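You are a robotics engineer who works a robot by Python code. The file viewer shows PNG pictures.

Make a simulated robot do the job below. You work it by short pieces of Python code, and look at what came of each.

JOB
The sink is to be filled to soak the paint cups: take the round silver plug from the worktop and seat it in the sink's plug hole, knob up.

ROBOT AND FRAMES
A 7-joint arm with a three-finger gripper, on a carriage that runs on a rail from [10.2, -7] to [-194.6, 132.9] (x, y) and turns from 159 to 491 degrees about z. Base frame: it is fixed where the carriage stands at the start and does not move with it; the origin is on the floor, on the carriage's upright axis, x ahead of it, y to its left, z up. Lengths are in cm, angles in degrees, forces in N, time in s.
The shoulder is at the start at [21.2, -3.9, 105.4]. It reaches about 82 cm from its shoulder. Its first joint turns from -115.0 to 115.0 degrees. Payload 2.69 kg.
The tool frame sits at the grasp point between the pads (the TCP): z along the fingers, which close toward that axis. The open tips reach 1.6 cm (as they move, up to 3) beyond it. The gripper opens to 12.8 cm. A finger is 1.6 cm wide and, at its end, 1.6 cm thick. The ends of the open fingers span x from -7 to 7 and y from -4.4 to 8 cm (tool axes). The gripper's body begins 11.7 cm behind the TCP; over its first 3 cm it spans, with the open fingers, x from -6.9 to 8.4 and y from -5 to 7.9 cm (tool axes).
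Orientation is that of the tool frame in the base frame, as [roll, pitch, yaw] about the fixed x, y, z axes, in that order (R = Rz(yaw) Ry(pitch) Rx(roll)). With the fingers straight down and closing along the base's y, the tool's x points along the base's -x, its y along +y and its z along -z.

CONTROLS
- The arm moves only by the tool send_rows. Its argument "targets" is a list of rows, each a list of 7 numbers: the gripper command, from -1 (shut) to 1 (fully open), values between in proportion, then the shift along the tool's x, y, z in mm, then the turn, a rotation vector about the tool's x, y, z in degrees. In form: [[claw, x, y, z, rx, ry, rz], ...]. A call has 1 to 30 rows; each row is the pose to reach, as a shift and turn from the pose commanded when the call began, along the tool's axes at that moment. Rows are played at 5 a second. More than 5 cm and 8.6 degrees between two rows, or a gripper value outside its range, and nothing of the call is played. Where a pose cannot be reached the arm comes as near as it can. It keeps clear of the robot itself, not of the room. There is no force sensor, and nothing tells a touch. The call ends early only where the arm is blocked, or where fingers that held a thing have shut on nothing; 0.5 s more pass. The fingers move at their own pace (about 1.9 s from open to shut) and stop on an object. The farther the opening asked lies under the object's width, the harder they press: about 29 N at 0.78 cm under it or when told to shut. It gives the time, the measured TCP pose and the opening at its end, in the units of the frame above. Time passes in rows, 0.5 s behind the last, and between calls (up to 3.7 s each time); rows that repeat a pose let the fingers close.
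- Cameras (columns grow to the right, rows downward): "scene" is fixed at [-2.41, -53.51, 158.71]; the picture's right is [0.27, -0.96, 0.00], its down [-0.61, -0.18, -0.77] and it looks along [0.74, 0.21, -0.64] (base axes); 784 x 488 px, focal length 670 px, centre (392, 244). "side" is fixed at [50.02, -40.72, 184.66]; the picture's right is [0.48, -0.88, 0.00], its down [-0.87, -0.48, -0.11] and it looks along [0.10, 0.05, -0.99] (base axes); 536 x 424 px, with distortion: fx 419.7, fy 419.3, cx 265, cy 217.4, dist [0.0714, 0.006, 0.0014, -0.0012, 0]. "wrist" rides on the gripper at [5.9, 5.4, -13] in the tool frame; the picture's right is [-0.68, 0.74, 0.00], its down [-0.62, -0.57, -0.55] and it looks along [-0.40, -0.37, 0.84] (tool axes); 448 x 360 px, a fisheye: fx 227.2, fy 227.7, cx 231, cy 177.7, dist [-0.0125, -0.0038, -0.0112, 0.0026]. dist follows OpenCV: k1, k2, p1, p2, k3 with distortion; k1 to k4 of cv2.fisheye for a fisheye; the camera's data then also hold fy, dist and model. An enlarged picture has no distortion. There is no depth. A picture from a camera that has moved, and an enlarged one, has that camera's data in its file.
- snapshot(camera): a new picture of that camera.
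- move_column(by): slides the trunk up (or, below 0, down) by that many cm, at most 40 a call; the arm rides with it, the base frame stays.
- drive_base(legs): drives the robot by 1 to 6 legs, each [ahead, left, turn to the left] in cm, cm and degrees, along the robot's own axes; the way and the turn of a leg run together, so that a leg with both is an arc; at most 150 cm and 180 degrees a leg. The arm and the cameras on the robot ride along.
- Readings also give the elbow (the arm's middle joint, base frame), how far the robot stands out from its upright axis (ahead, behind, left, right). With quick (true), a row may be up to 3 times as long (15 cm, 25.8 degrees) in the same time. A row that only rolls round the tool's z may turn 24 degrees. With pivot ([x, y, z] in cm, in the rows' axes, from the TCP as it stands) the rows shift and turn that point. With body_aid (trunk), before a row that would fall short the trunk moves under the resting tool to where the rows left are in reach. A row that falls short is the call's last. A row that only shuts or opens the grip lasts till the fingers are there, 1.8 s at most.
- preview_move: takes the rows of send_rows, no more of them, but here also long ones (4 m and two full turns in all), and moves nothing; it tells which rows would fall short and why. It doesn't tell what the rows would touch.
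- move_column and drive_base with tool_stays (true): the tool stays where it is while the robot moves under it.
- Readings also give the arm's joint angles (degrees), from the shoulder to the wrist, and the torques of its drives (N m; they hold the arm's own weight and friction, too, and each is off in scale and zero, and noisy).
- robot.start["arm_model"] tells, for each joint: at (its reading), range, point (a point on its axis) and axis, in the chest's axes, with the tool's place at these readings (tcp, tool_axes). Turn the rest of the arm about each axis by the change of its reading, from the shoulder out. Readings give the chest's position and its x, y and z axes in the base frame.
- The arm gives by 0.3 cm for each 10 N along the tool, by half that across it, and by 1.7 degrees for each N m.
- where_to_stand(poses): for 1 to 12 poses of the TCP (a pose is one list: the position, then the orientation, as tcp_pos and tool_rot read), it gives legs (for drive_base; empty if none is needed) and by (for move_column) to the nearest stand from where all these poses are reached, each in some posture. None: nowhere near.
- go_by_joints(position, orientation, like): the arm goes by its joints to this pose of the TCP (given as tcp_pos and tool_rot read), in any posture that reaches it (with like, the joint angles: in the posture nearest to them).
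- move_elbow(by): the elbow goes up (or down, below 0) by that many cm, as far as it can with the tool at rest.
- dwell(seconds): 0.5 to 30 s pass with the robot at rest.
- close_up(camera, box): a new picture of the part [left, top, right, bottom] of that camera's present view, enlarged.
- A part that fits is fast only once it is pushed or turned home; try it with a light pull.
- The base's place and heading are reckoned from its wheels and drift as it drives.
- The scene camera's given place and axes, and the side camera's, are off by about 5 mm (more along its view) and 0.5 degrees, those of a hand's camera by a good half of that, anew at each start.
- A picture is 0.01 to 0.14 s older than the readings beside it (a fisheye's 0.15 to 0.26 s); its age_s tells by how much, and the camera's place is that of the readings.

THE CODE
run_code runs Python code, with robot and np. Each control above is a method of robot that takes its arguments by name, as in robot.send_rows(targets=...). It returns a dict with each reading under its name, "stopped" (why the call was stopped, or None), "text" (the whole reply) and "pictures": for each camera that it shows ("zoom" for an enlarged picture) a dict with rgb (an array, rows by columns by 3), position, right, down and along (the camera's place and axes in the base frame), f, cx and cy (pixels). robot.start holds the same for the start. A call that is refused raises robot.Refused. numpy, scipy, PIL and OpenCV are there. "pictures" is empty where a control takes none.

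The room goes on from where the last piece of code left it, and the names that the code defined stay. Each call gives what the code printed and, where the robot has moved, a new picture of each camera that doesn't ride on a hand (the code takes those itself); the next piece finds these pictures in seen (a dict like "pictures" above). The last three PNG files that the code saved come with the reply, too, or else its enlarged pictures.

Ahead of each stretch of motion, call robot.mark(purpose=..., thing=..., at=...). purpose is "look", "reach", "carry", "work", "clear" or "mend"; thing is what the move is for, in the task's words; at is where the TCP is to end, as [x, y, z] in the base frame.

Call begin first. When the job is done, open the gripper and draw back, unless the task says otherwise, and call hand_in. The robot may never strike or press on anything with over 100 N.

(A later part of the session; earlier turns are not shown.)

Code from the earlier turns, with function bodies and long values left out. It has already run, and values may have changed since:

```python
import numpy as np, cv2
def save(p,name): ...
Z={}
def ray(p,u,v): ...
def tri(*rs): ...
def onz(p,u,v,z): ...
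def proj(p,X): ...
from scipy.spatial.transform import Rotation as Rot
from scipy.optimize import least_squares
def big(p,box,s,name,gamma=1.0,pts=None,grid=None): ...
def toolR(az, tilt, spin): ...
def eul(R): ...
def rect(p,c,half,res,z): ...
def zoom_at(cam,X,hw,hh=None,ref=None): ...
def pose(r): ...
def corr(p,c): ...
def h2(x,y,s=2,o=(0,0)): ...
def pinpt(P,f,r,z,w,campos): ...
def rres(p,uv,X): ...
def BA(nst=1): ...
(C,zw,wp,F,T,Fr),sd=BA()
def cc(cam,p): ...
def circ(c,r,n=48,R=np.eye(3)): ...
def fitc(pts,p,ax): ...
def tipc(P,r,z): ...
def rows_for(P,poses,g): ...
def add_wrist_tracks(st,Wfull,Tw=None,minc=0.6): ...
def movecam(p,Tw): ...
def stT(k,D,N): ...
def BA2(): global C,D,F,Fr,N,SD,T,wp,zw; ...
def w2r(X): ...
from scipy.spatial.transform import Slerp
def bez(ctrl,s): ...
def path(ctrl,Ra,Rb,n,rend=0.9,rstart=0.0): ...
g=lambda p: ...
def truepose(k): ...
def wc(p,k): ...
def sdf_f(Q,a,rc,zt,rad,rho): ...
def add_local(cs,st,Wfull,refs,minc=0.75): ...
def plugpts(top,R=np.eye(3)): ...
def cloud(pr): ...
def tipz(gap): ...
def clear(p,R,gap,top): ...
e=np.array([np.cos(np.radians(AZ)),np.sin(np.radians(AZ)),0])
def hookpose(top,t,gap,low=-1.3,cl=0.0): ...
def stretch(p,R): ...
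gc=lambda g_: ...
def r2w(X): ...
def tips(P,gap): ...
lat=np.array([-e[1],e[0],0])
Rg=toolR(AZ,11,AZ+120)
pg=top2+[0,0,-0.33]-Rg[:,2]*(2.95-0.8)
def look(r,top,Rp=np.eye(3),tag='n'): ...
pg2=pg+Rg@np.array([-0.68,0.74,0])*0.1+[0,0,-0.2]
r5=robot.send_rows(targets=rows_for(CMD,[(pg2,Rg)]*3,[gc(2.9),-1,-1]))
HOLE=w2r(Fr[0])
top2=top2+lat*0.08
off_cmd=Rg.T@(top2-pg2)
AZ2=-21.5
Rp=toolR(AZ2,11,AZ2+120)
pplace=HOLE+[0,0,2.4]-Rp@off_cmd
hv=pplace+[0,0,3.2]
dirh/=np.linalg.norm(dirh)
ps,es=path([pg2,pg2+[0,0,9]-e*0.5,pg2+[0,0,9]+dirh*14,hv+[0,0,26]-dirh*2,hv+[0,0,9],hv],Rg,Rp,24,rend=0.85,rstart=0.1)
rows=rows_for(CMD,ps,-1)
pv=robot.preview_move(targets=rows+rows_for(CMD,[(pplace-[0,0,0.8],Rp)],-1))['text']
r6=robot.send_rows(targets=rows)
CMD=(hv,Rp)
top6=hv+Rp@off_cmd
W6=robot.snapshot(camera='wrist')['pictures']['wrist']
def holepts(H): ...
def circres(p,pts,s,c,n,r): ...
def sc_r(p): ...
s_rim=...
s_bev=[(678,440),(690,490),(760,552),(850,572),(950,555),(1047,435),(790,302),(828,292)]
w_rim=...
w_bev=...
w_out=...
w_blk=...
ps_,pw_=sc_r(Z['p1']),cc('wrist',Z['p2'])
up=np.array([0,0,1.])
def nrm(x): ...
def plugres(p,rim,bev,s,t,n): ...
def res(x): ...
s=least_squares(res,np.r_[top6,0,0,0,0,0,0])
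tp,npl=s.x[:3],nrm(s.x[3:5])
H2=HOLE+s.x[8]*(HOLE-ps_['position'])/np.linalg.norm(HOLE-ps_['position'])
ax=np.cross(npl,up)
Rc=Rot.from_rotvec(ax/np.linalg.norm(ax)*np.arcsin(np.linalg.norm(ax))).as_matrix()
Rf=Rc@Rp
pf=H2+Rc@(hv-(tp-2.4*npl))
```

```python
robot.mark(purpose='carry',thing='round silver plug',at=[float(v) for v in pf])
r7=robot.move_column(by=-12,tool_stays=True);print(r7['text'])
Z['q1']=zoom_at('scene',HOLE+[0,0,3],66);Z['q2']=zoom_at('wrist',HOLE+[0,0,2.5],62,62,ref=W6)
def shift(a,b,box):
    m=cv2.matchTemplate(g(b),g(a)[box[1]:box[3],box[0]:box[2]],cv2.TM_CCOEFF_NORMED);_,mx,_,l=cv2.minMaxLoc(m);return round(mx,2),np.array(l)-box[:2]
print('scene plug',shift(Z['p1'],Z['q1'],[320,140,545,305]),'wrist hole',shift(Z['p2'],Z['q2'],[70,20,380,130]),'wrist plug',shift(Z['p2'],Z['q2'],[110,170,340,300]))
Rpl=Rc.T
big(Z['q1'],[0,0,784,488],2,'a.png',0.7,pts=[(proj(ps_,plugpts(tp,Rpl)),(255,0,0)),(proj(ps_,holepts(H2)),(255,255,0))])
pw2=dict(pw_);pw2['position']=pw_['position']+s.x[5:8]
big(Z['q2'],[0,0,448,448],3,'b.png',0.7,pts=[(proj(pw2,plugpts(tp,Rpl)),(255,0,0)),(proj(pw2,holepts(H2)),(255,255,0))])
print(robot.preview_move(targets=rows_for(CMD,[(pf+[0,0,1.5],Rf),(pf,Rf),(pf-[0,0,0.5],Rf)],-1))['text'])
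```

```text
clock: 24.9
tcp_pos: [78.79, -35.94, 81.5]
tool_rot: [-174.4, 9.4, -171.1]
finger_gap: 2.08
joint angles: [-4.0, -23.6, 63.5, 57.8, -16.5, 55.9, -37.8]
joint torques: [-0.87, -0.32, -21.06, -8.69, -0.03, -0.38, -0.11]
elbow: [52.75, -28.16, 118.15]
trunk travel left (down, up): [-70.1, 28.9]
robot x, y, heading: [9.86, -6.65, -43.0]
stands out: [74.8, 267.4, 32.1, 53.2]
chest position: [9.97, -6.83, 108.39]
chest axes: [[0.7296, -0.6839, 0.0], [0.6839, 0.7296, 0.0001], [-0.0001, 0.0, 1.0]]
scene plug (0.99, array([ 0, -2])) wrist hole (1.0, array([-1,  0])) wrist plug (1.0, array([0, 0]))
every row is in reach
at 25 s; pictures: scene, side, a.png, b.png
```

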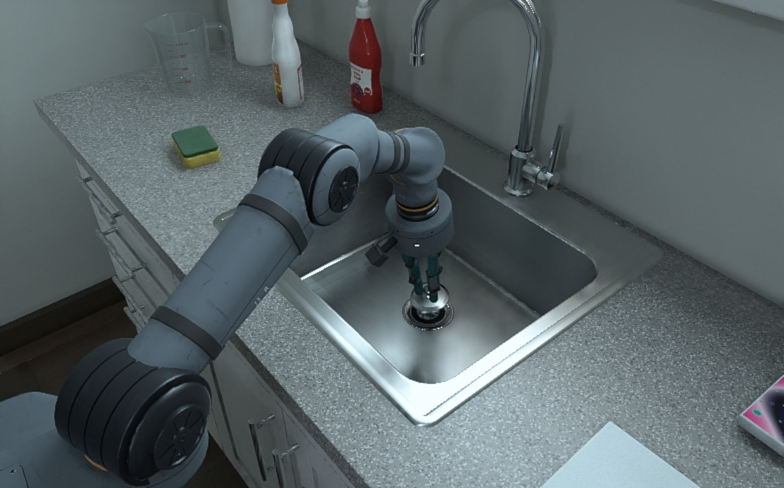

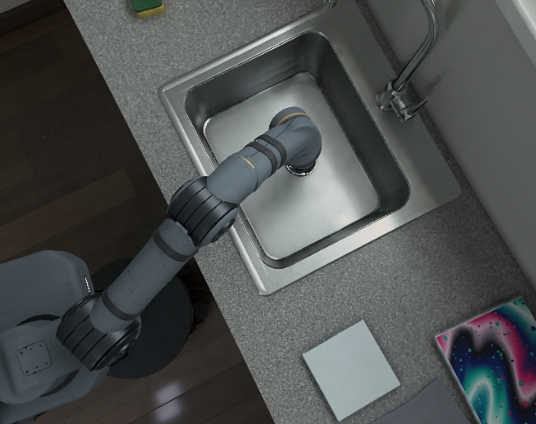

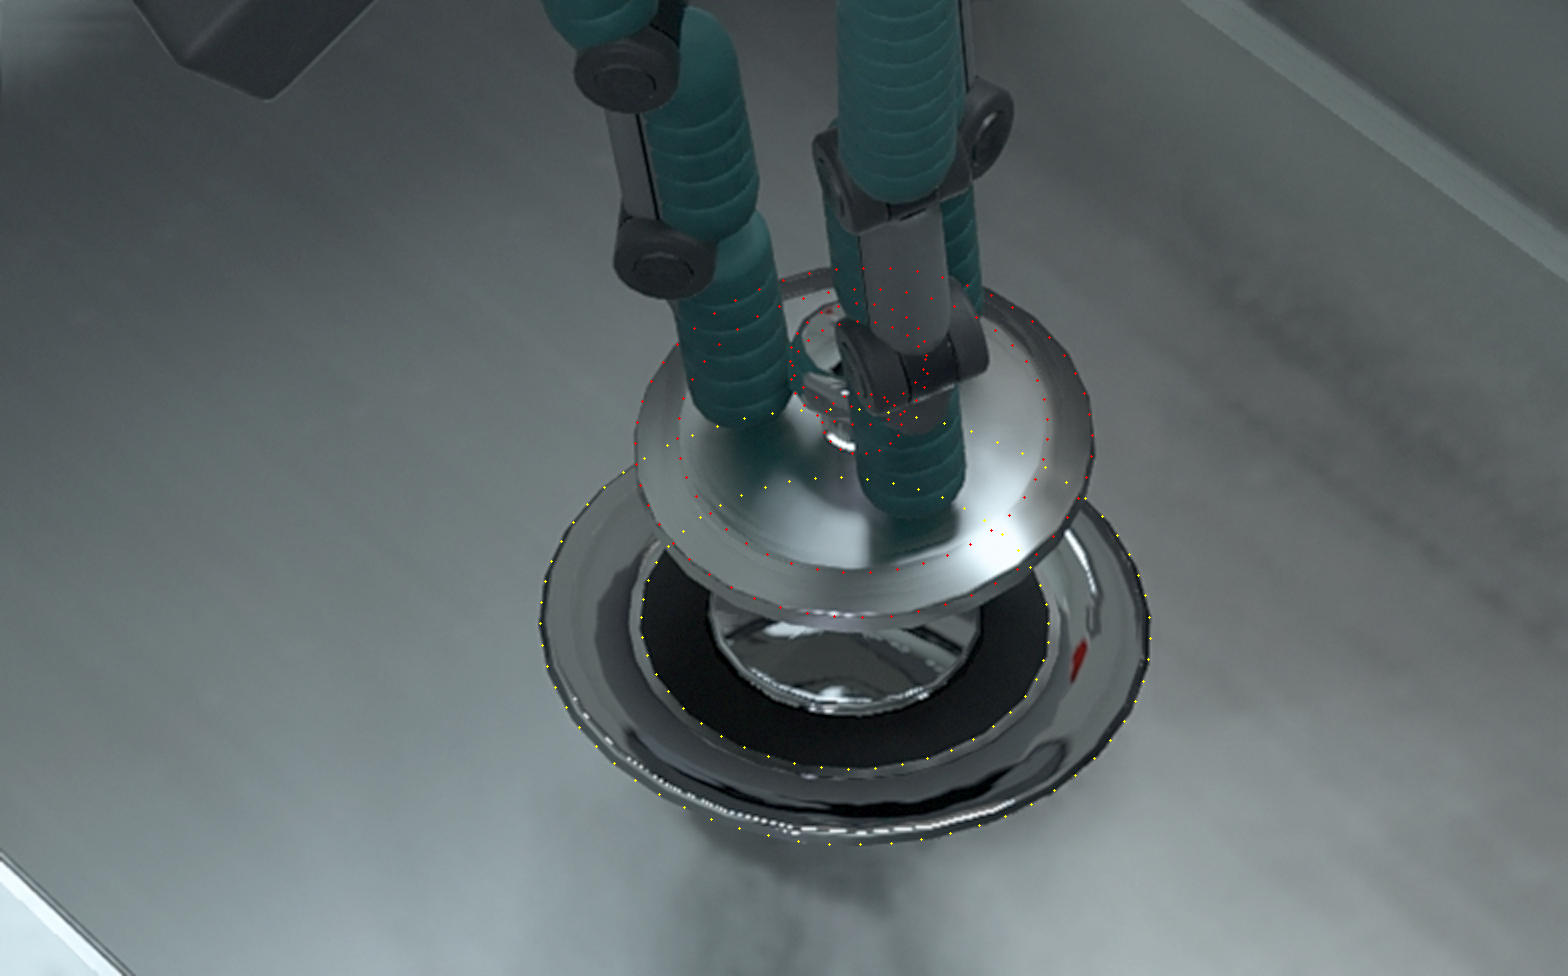

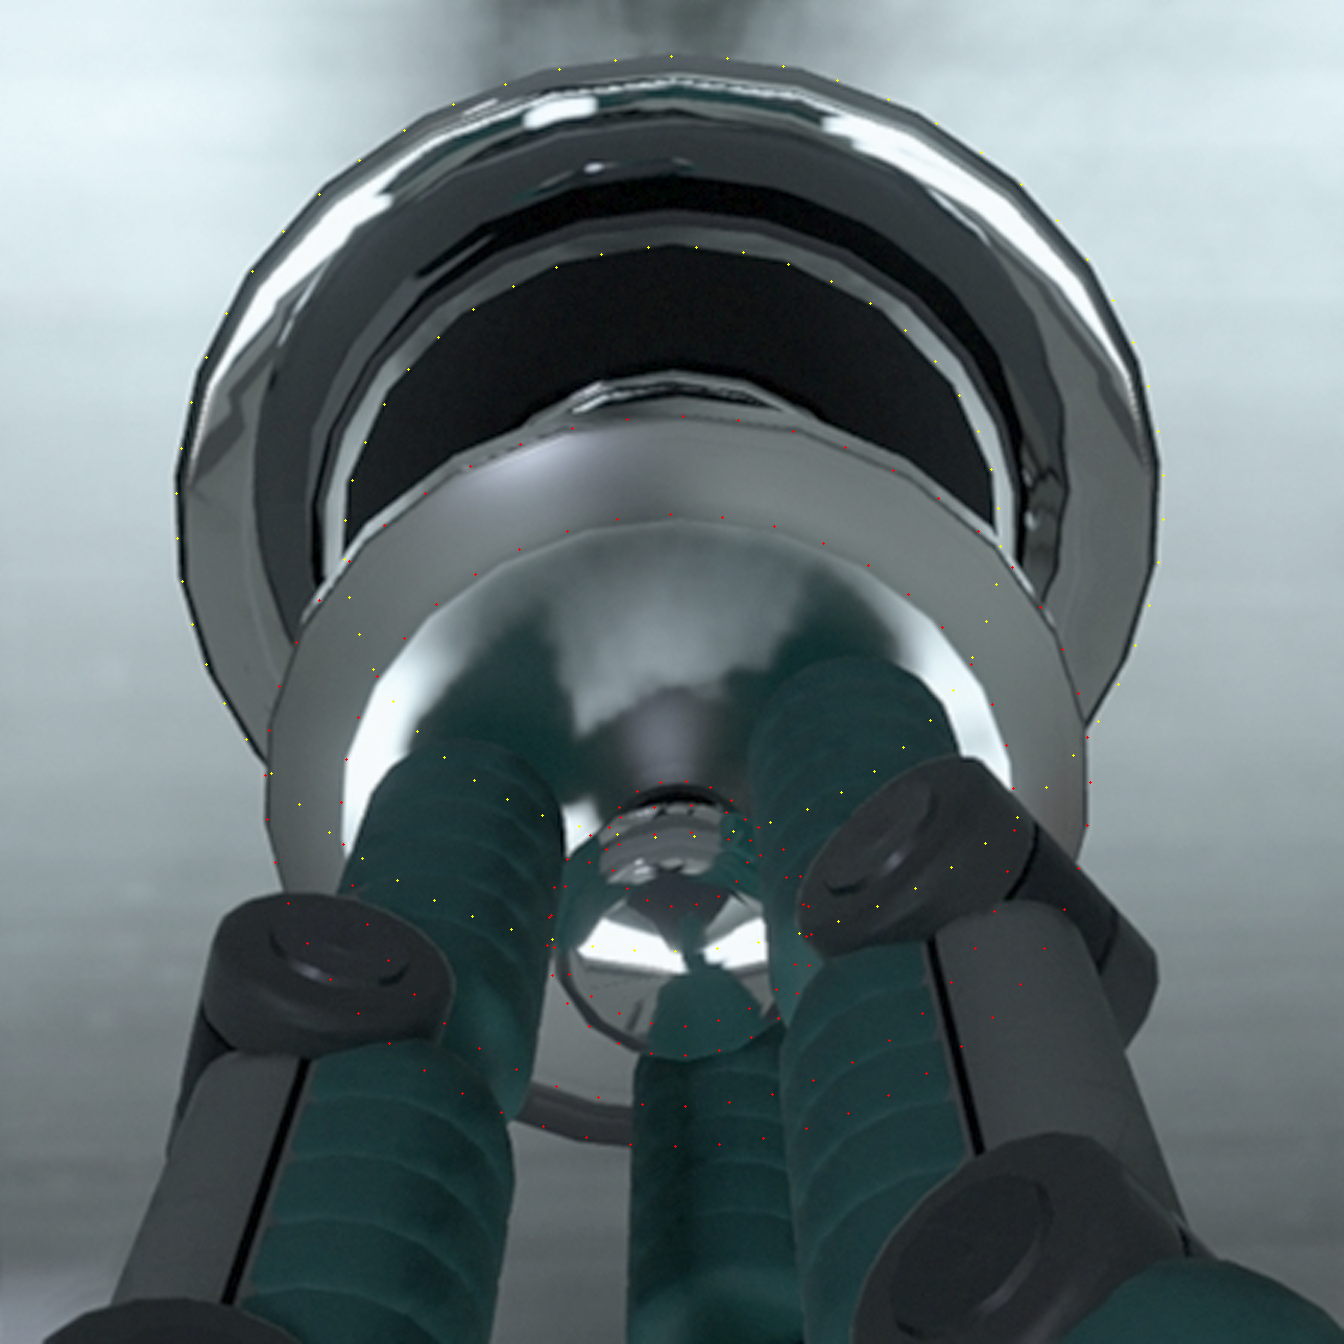

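```python
b0=tp-2.4*npl;offb=Rp.T@(b0-hv);sl=Slerp([0,1],Rot.from_matrix([Rp,Rf]))
Ht=H2-[0.03,0.01,0]
seq=[]
for h_,u_ in [(3.25,0.1),(2.8,0.35),(2.2,0.65),(1.6,0.9),(1.1,1),(0.7,1),(0.35,1),(0.05,1),(-0.15,1)]:
    R=sl(u_).as_matrix();b=np.r_[b0[:2]+(Ht-b0)[:2]*u_,Ht[2]+h_];seq.append((b-R@offb,R))
r8=robot.send_rows(targets=rows_for(CMD,seq,-1));print(r8['text'],seq[-1][0],eul(Rf))
CMD=seq[-1]
W8=robot.snapshot(camera='wrist')['pictures']['wrist']
Z['r1']=zoom_at('scene',HOLE+[0,0,3],66);Z['r2']=zoom_at('wrist',HOLE+[0,0,0.5],66,66,ref=W8)
big(Z['r1'],[220,120,620,450],3,'a.png',0.7,pts=[(proj(ps_,plugpts(H2+[0,0,2.4])),(255,0,0)),(proj(ps_,holepts(H2)[:64]),(255,255,0))])
big(Z['r2'],[0,0,448,448],3,'b.png',0.7)
```

```text
clock: 26.9
tcp_pos: [79.1, -35.85, 78.14]
tool_rot: [-177.9, 3.5, -171.4]
finger_gap: 2.08
joint angles: [-14.8, -9.6, 77.6, 33.5, -21.8, 76.5, -48.8]
joint torques: [-0.76, -0.46, -19.35, -6.5, -0.05, -0.37, -0.06]
elbow: [55.15, -27.46, 111.41]
joints allow a turn about the tool's z of: [230.0, -120.0]
trunk travel left (down, up): [-70.1, 28.9]
robot x, y, heading: [9.86, -6.65, -43.0]
stands out: [76.4, 267.4, 33.0, 53.2]
chest position: [9.92, -6.8, 108.41]
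chest axes: [[0.7296, -0.6839, 0.0006], [0.6839, 0.7296, 0.0002], [-0.0006, 0.0002, 1.0]] [ 79.   -35.79  77.79] [-177.59    3.42 -171.39]
at 27 s; pictures: scene, side, a.png, b.png
```

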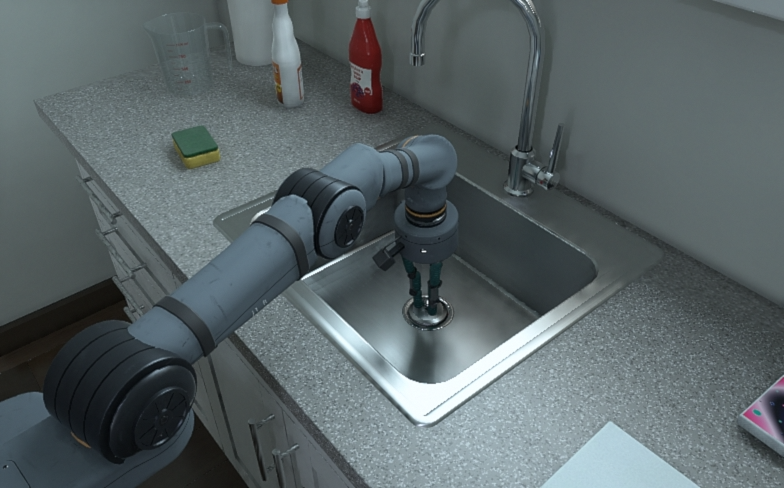

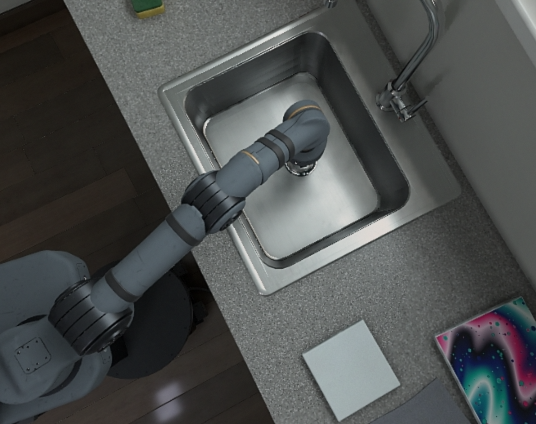

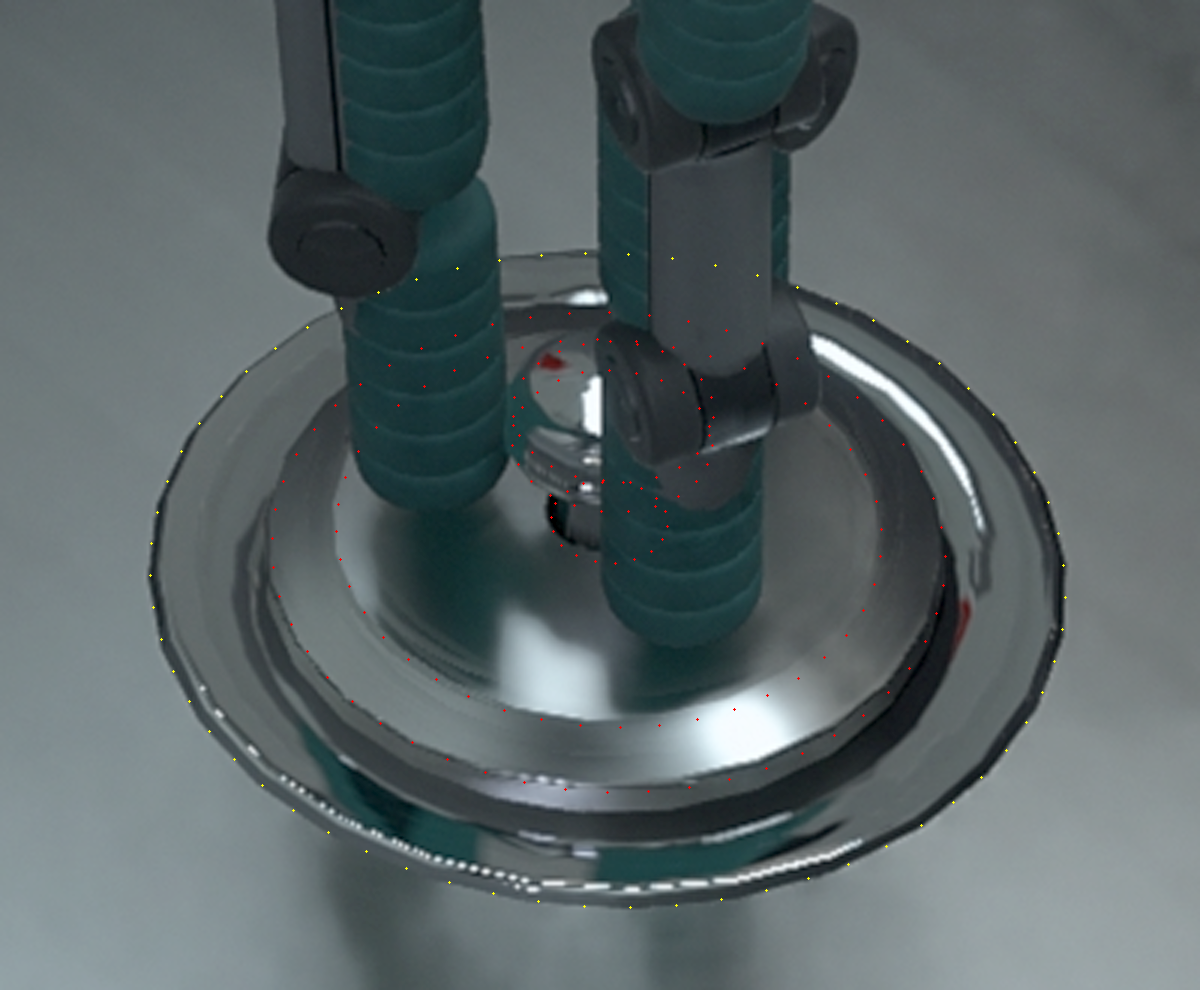

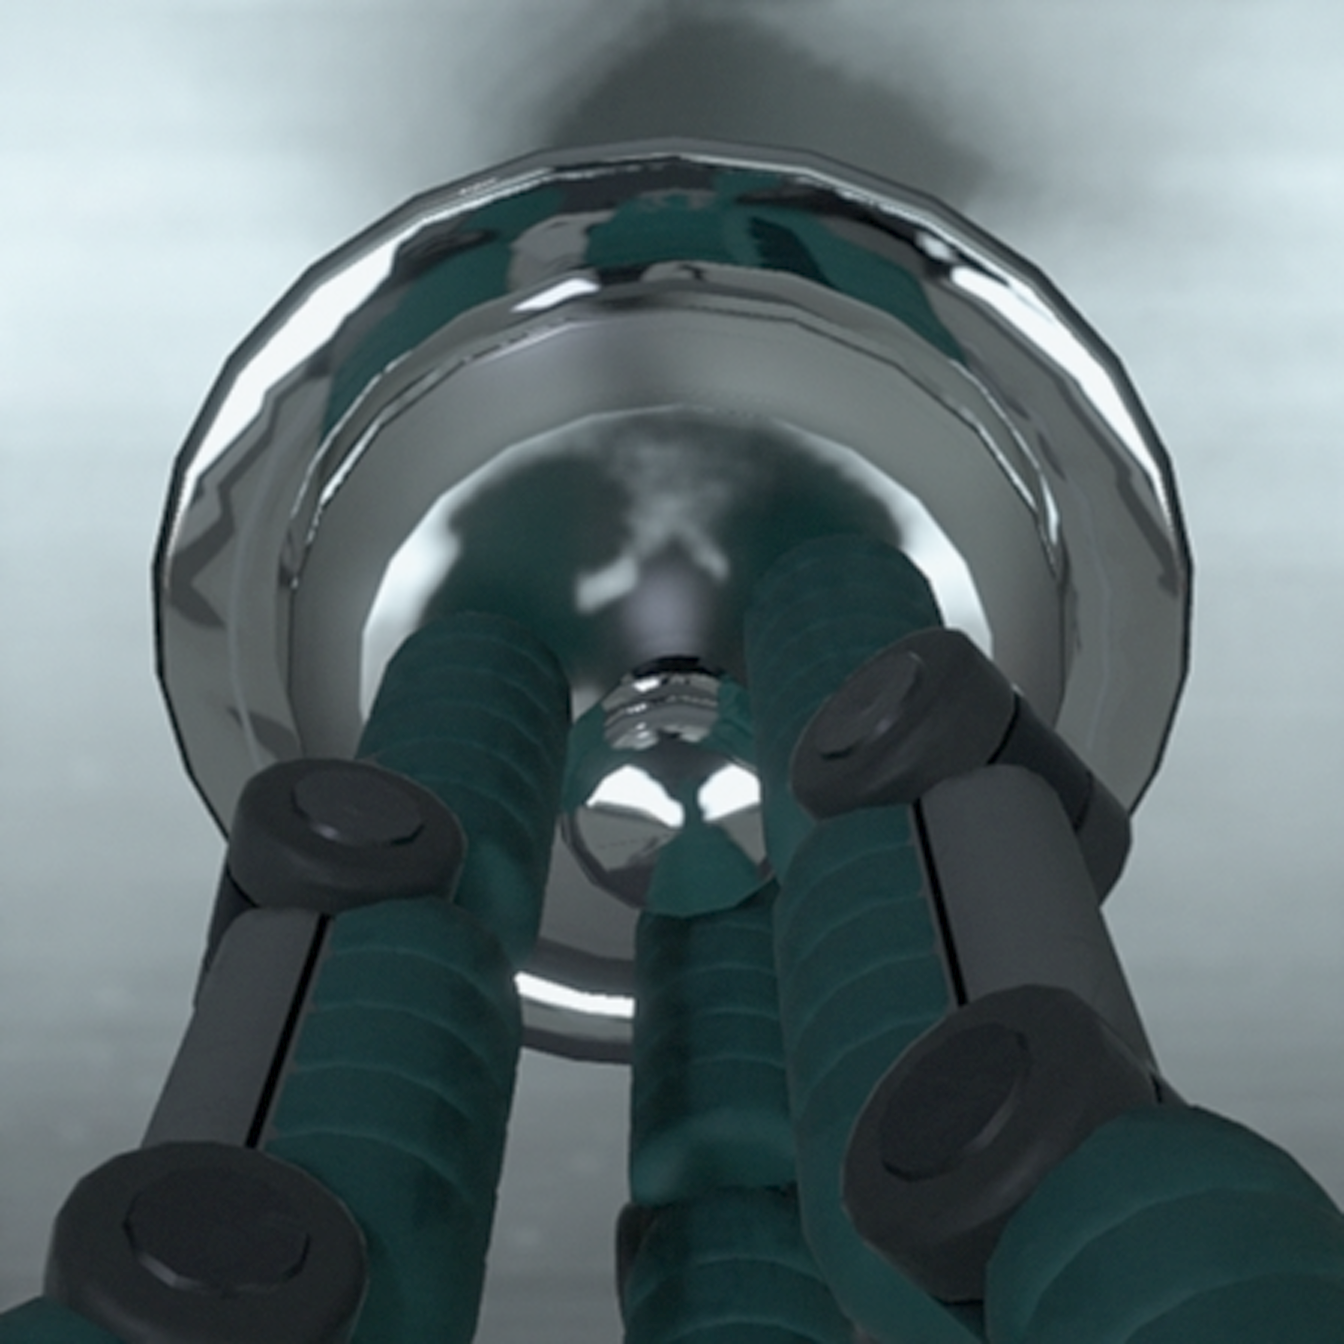

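```python
pp_=CMD[0]-[0,0,0.42]
robot.mark(purpose='work',thing='round silver plug',at=[float(v) for v in pp_])
r9=robot.send_rows(targets=rows_for(CMD,[(CMD[0]-[0,0,0.22],Rf),(pp_,Rf)],-1));print(r9['text'],pp_)
CMD=(pp_,Rf)
Z['s1']=zoom_at('scene',HOLE+[0,0,3],66);Z['s2']=zoom_at('wrist',HOLE+[0,0,0.5],66,66,ref=W8)
print('scene plug edge',shift(Z['r1'],Z['s1'],[350,350,490,392]),'finger',shift(Z['r1'],Z['s1'],[310,170,385,270]),'wrist ring',shift(Z['r2'],Z['s2'],[60,40,390,90]))
big(Z['s1'],[220,120,620,450],3,'a.png',0.7,pts=[(proj(ps_,plugpts(H2+[0,0,2.4])),(255,0,0)),(proj(ps_,holepts(H2)[:64]),(255,255,0))])
```

```text
clock: 27.6
tcp_pos: [79.13, -35.84, 78.15]
tool_rot: [-177.7, 3.6, -171.4]
finger_gap: 2.08
joint angles: [-14.7, -9.7, 77.7, 33.6, -21.8, 76.0, -48.4]
joint torques: [-1.17, -0.59, -15.67, -4.23, 0.58, -0.28, 0.07]
elbow: [55.61, -27.77, 111.19]
joints allow a turn about the tool's z of: [230.0, -120.0]
trunk travel left (down, up): [-70.1, 28.9]
robot x, y, heading: [9.86, -6.65, -43.0]
stands out: [76.4, 267.4, 33.0, 53.2]
chest position: [9.9, -6.72, 108.39]
chest axes: [[0.7296, -0.6839, 0.0013], [0.6839, 0.7296, 0.0006], [-0.0014, 0.0005, 1.0]] [ 79.   -35.79  77.37]
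scene plug edge (0.97, array([-1,  1])) finger (0.99, array([0, 1])) wrist ring (1.0, array([0, 0]))
at 28 s; pictures: scene, side, a.png
```

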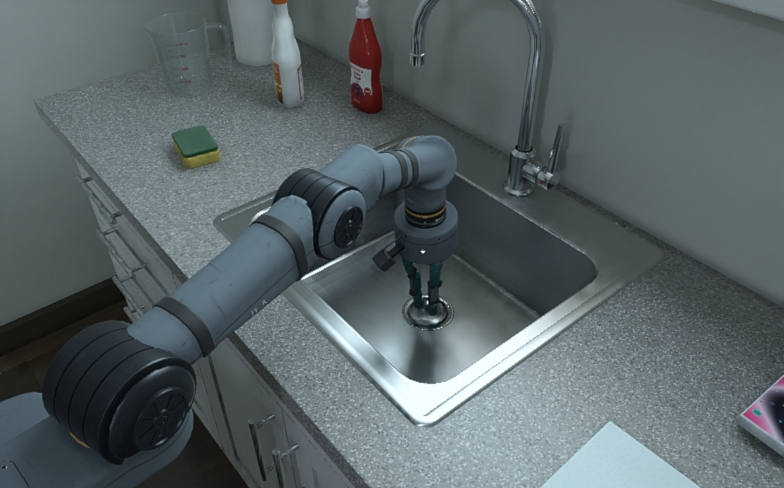

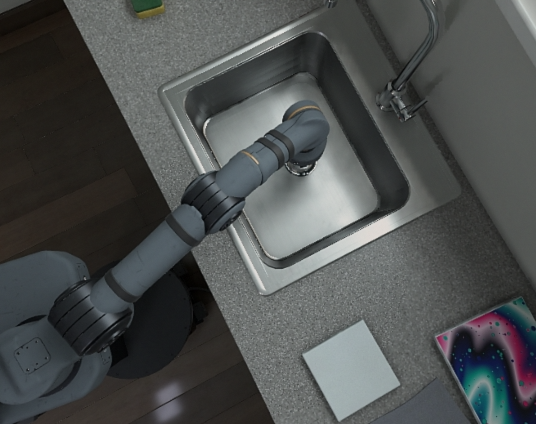

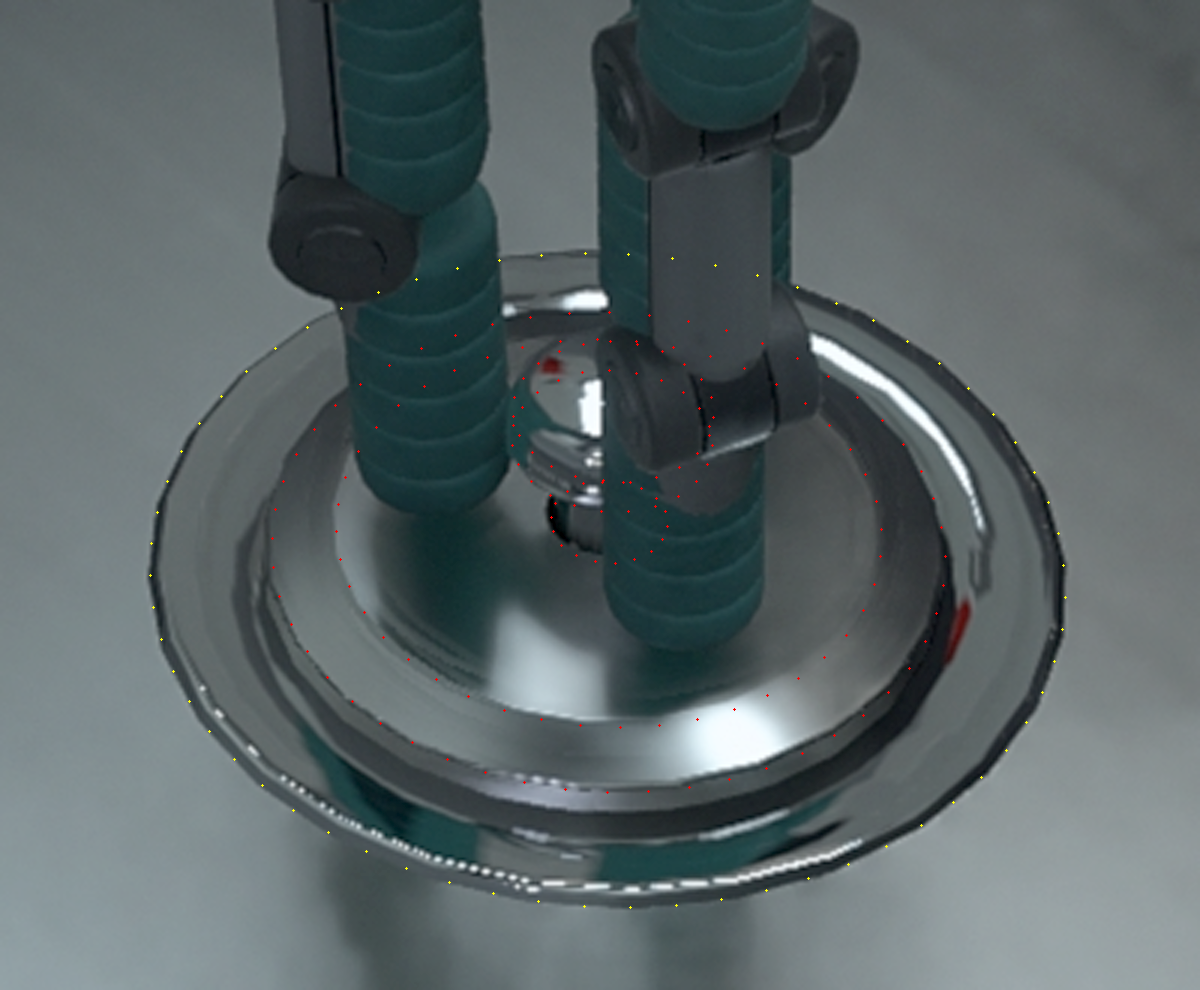

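```python
p0=pp_+[0,0,0.55];pend=np.array([69.,-24.5,102.])
ps,es=path([p0,p0-Rf[:,2]*10,p0-Rf[:,2]*20,pend],Rf,Rf,14)
seq=[(p0,Rf),(p0,Rf)]+ps
gs=np.r_[-1,gc(4.0),gc(np.clip(4+np.arange(1,15)*0.75,0,12.8))]
rows=rows_for(CMD,seq,gs);pv=robot.preview_move(targets=rows)['text'];print(pv,max(stretch(*q)for q in seq))
assert 'every row' in pv
robot.mark(purpose='clear',thing='round silver plug',at=[float(v) for v in pend])
r10=robot.send_rows(targets=rows);print(r10['text'])
Z['t1']=robot.close_up(camera='scene',box=[378,278,478,348])['pictures']['zoom']
Z['t2']=robot.close_up(camera='side',box=[265,130,335,190])['pictures']['zoom']
big(Z['t1'],[190,70,600,390],2,'a.png',0.8,pts=[(proj(sc_r(Z['t1']),plugpts(H2+[0,0,2.4])),(255,0,0))])
big(Z['t2'],[130,70,410,350],3,'b.png',0.8,pts=[(proj(cc('side',Z['t2']),r2w(plugpts(H2+[0,0,2.4]))),(255,0,0))])
```

```text
every row is in reach 53.5281268662317
clock: 31.6
tcp_pos: [69.1, -24.64, 102.1]
tool_rot: [-177.6, 3.5, -171.3]
finger_gap: 12.81
joint angles: [-10.7, -26.0, 27.5, 76.5, -26.2, 85.3, -39.3]
joint torques: [-0.64, -0.58, -15.53, -7.85, 0.11, -0.17, 0.02]
elbow: [43.94, -21.15, 132.35]
joints allow a turn about the tool's z of: [220.0, -130.0]
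trunk travel left (down, up): [-70.1, 28.9]
robot x, y, heading: [9.86, -6.65, -43.0]
stands out: [63.4, 267.4, 34.4, 53.2]
chest position: [10.01, -6.72, 108.5]
chest axes: [[0.7296, -0.6839, -0.0001], [0.6839, 0.7296, -0.0001], [0.0001, 0.0, 1.0]]
at 32 s; pictures: scene, side, a.png, b.png
```

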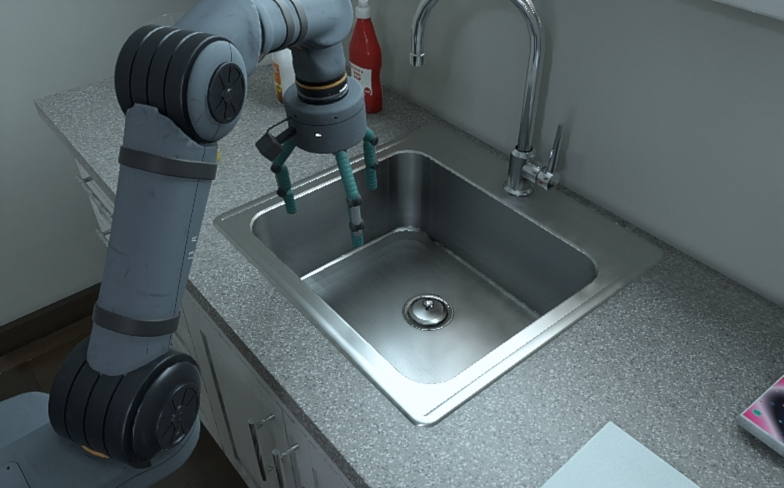

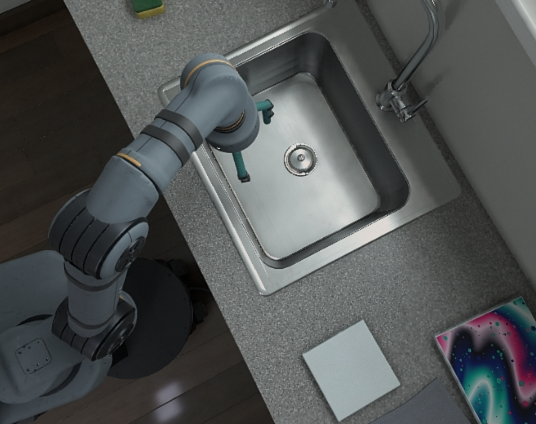

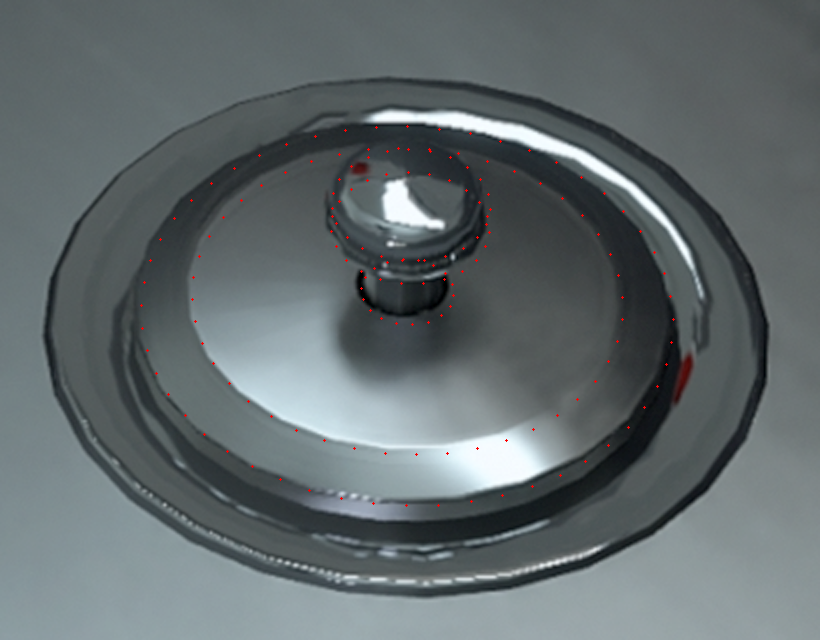

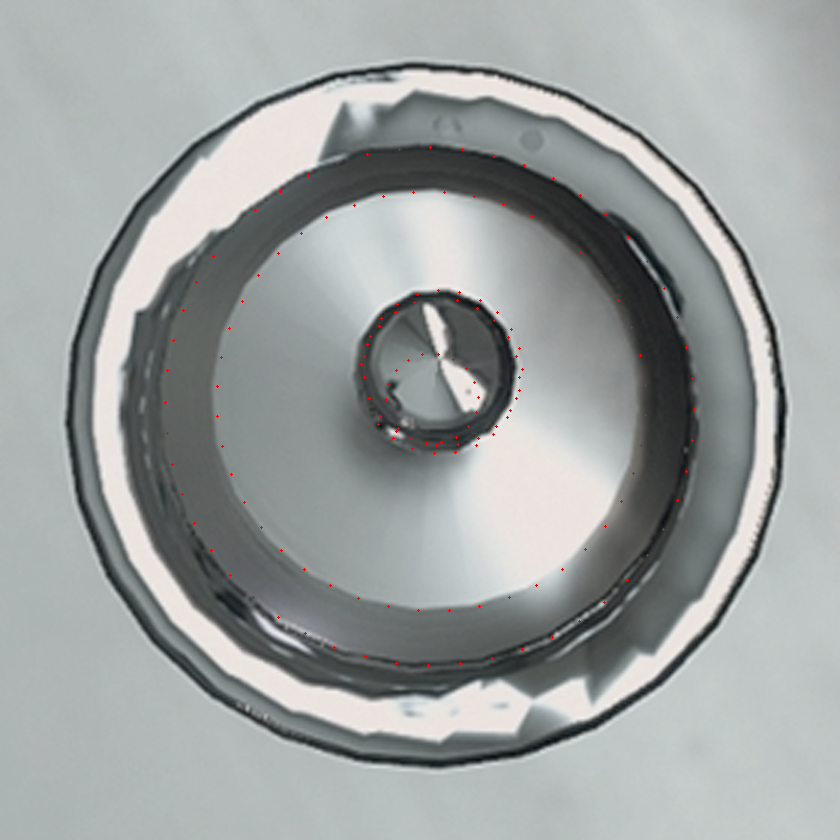

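Request:
hand_in()

```text
Handed in.
```

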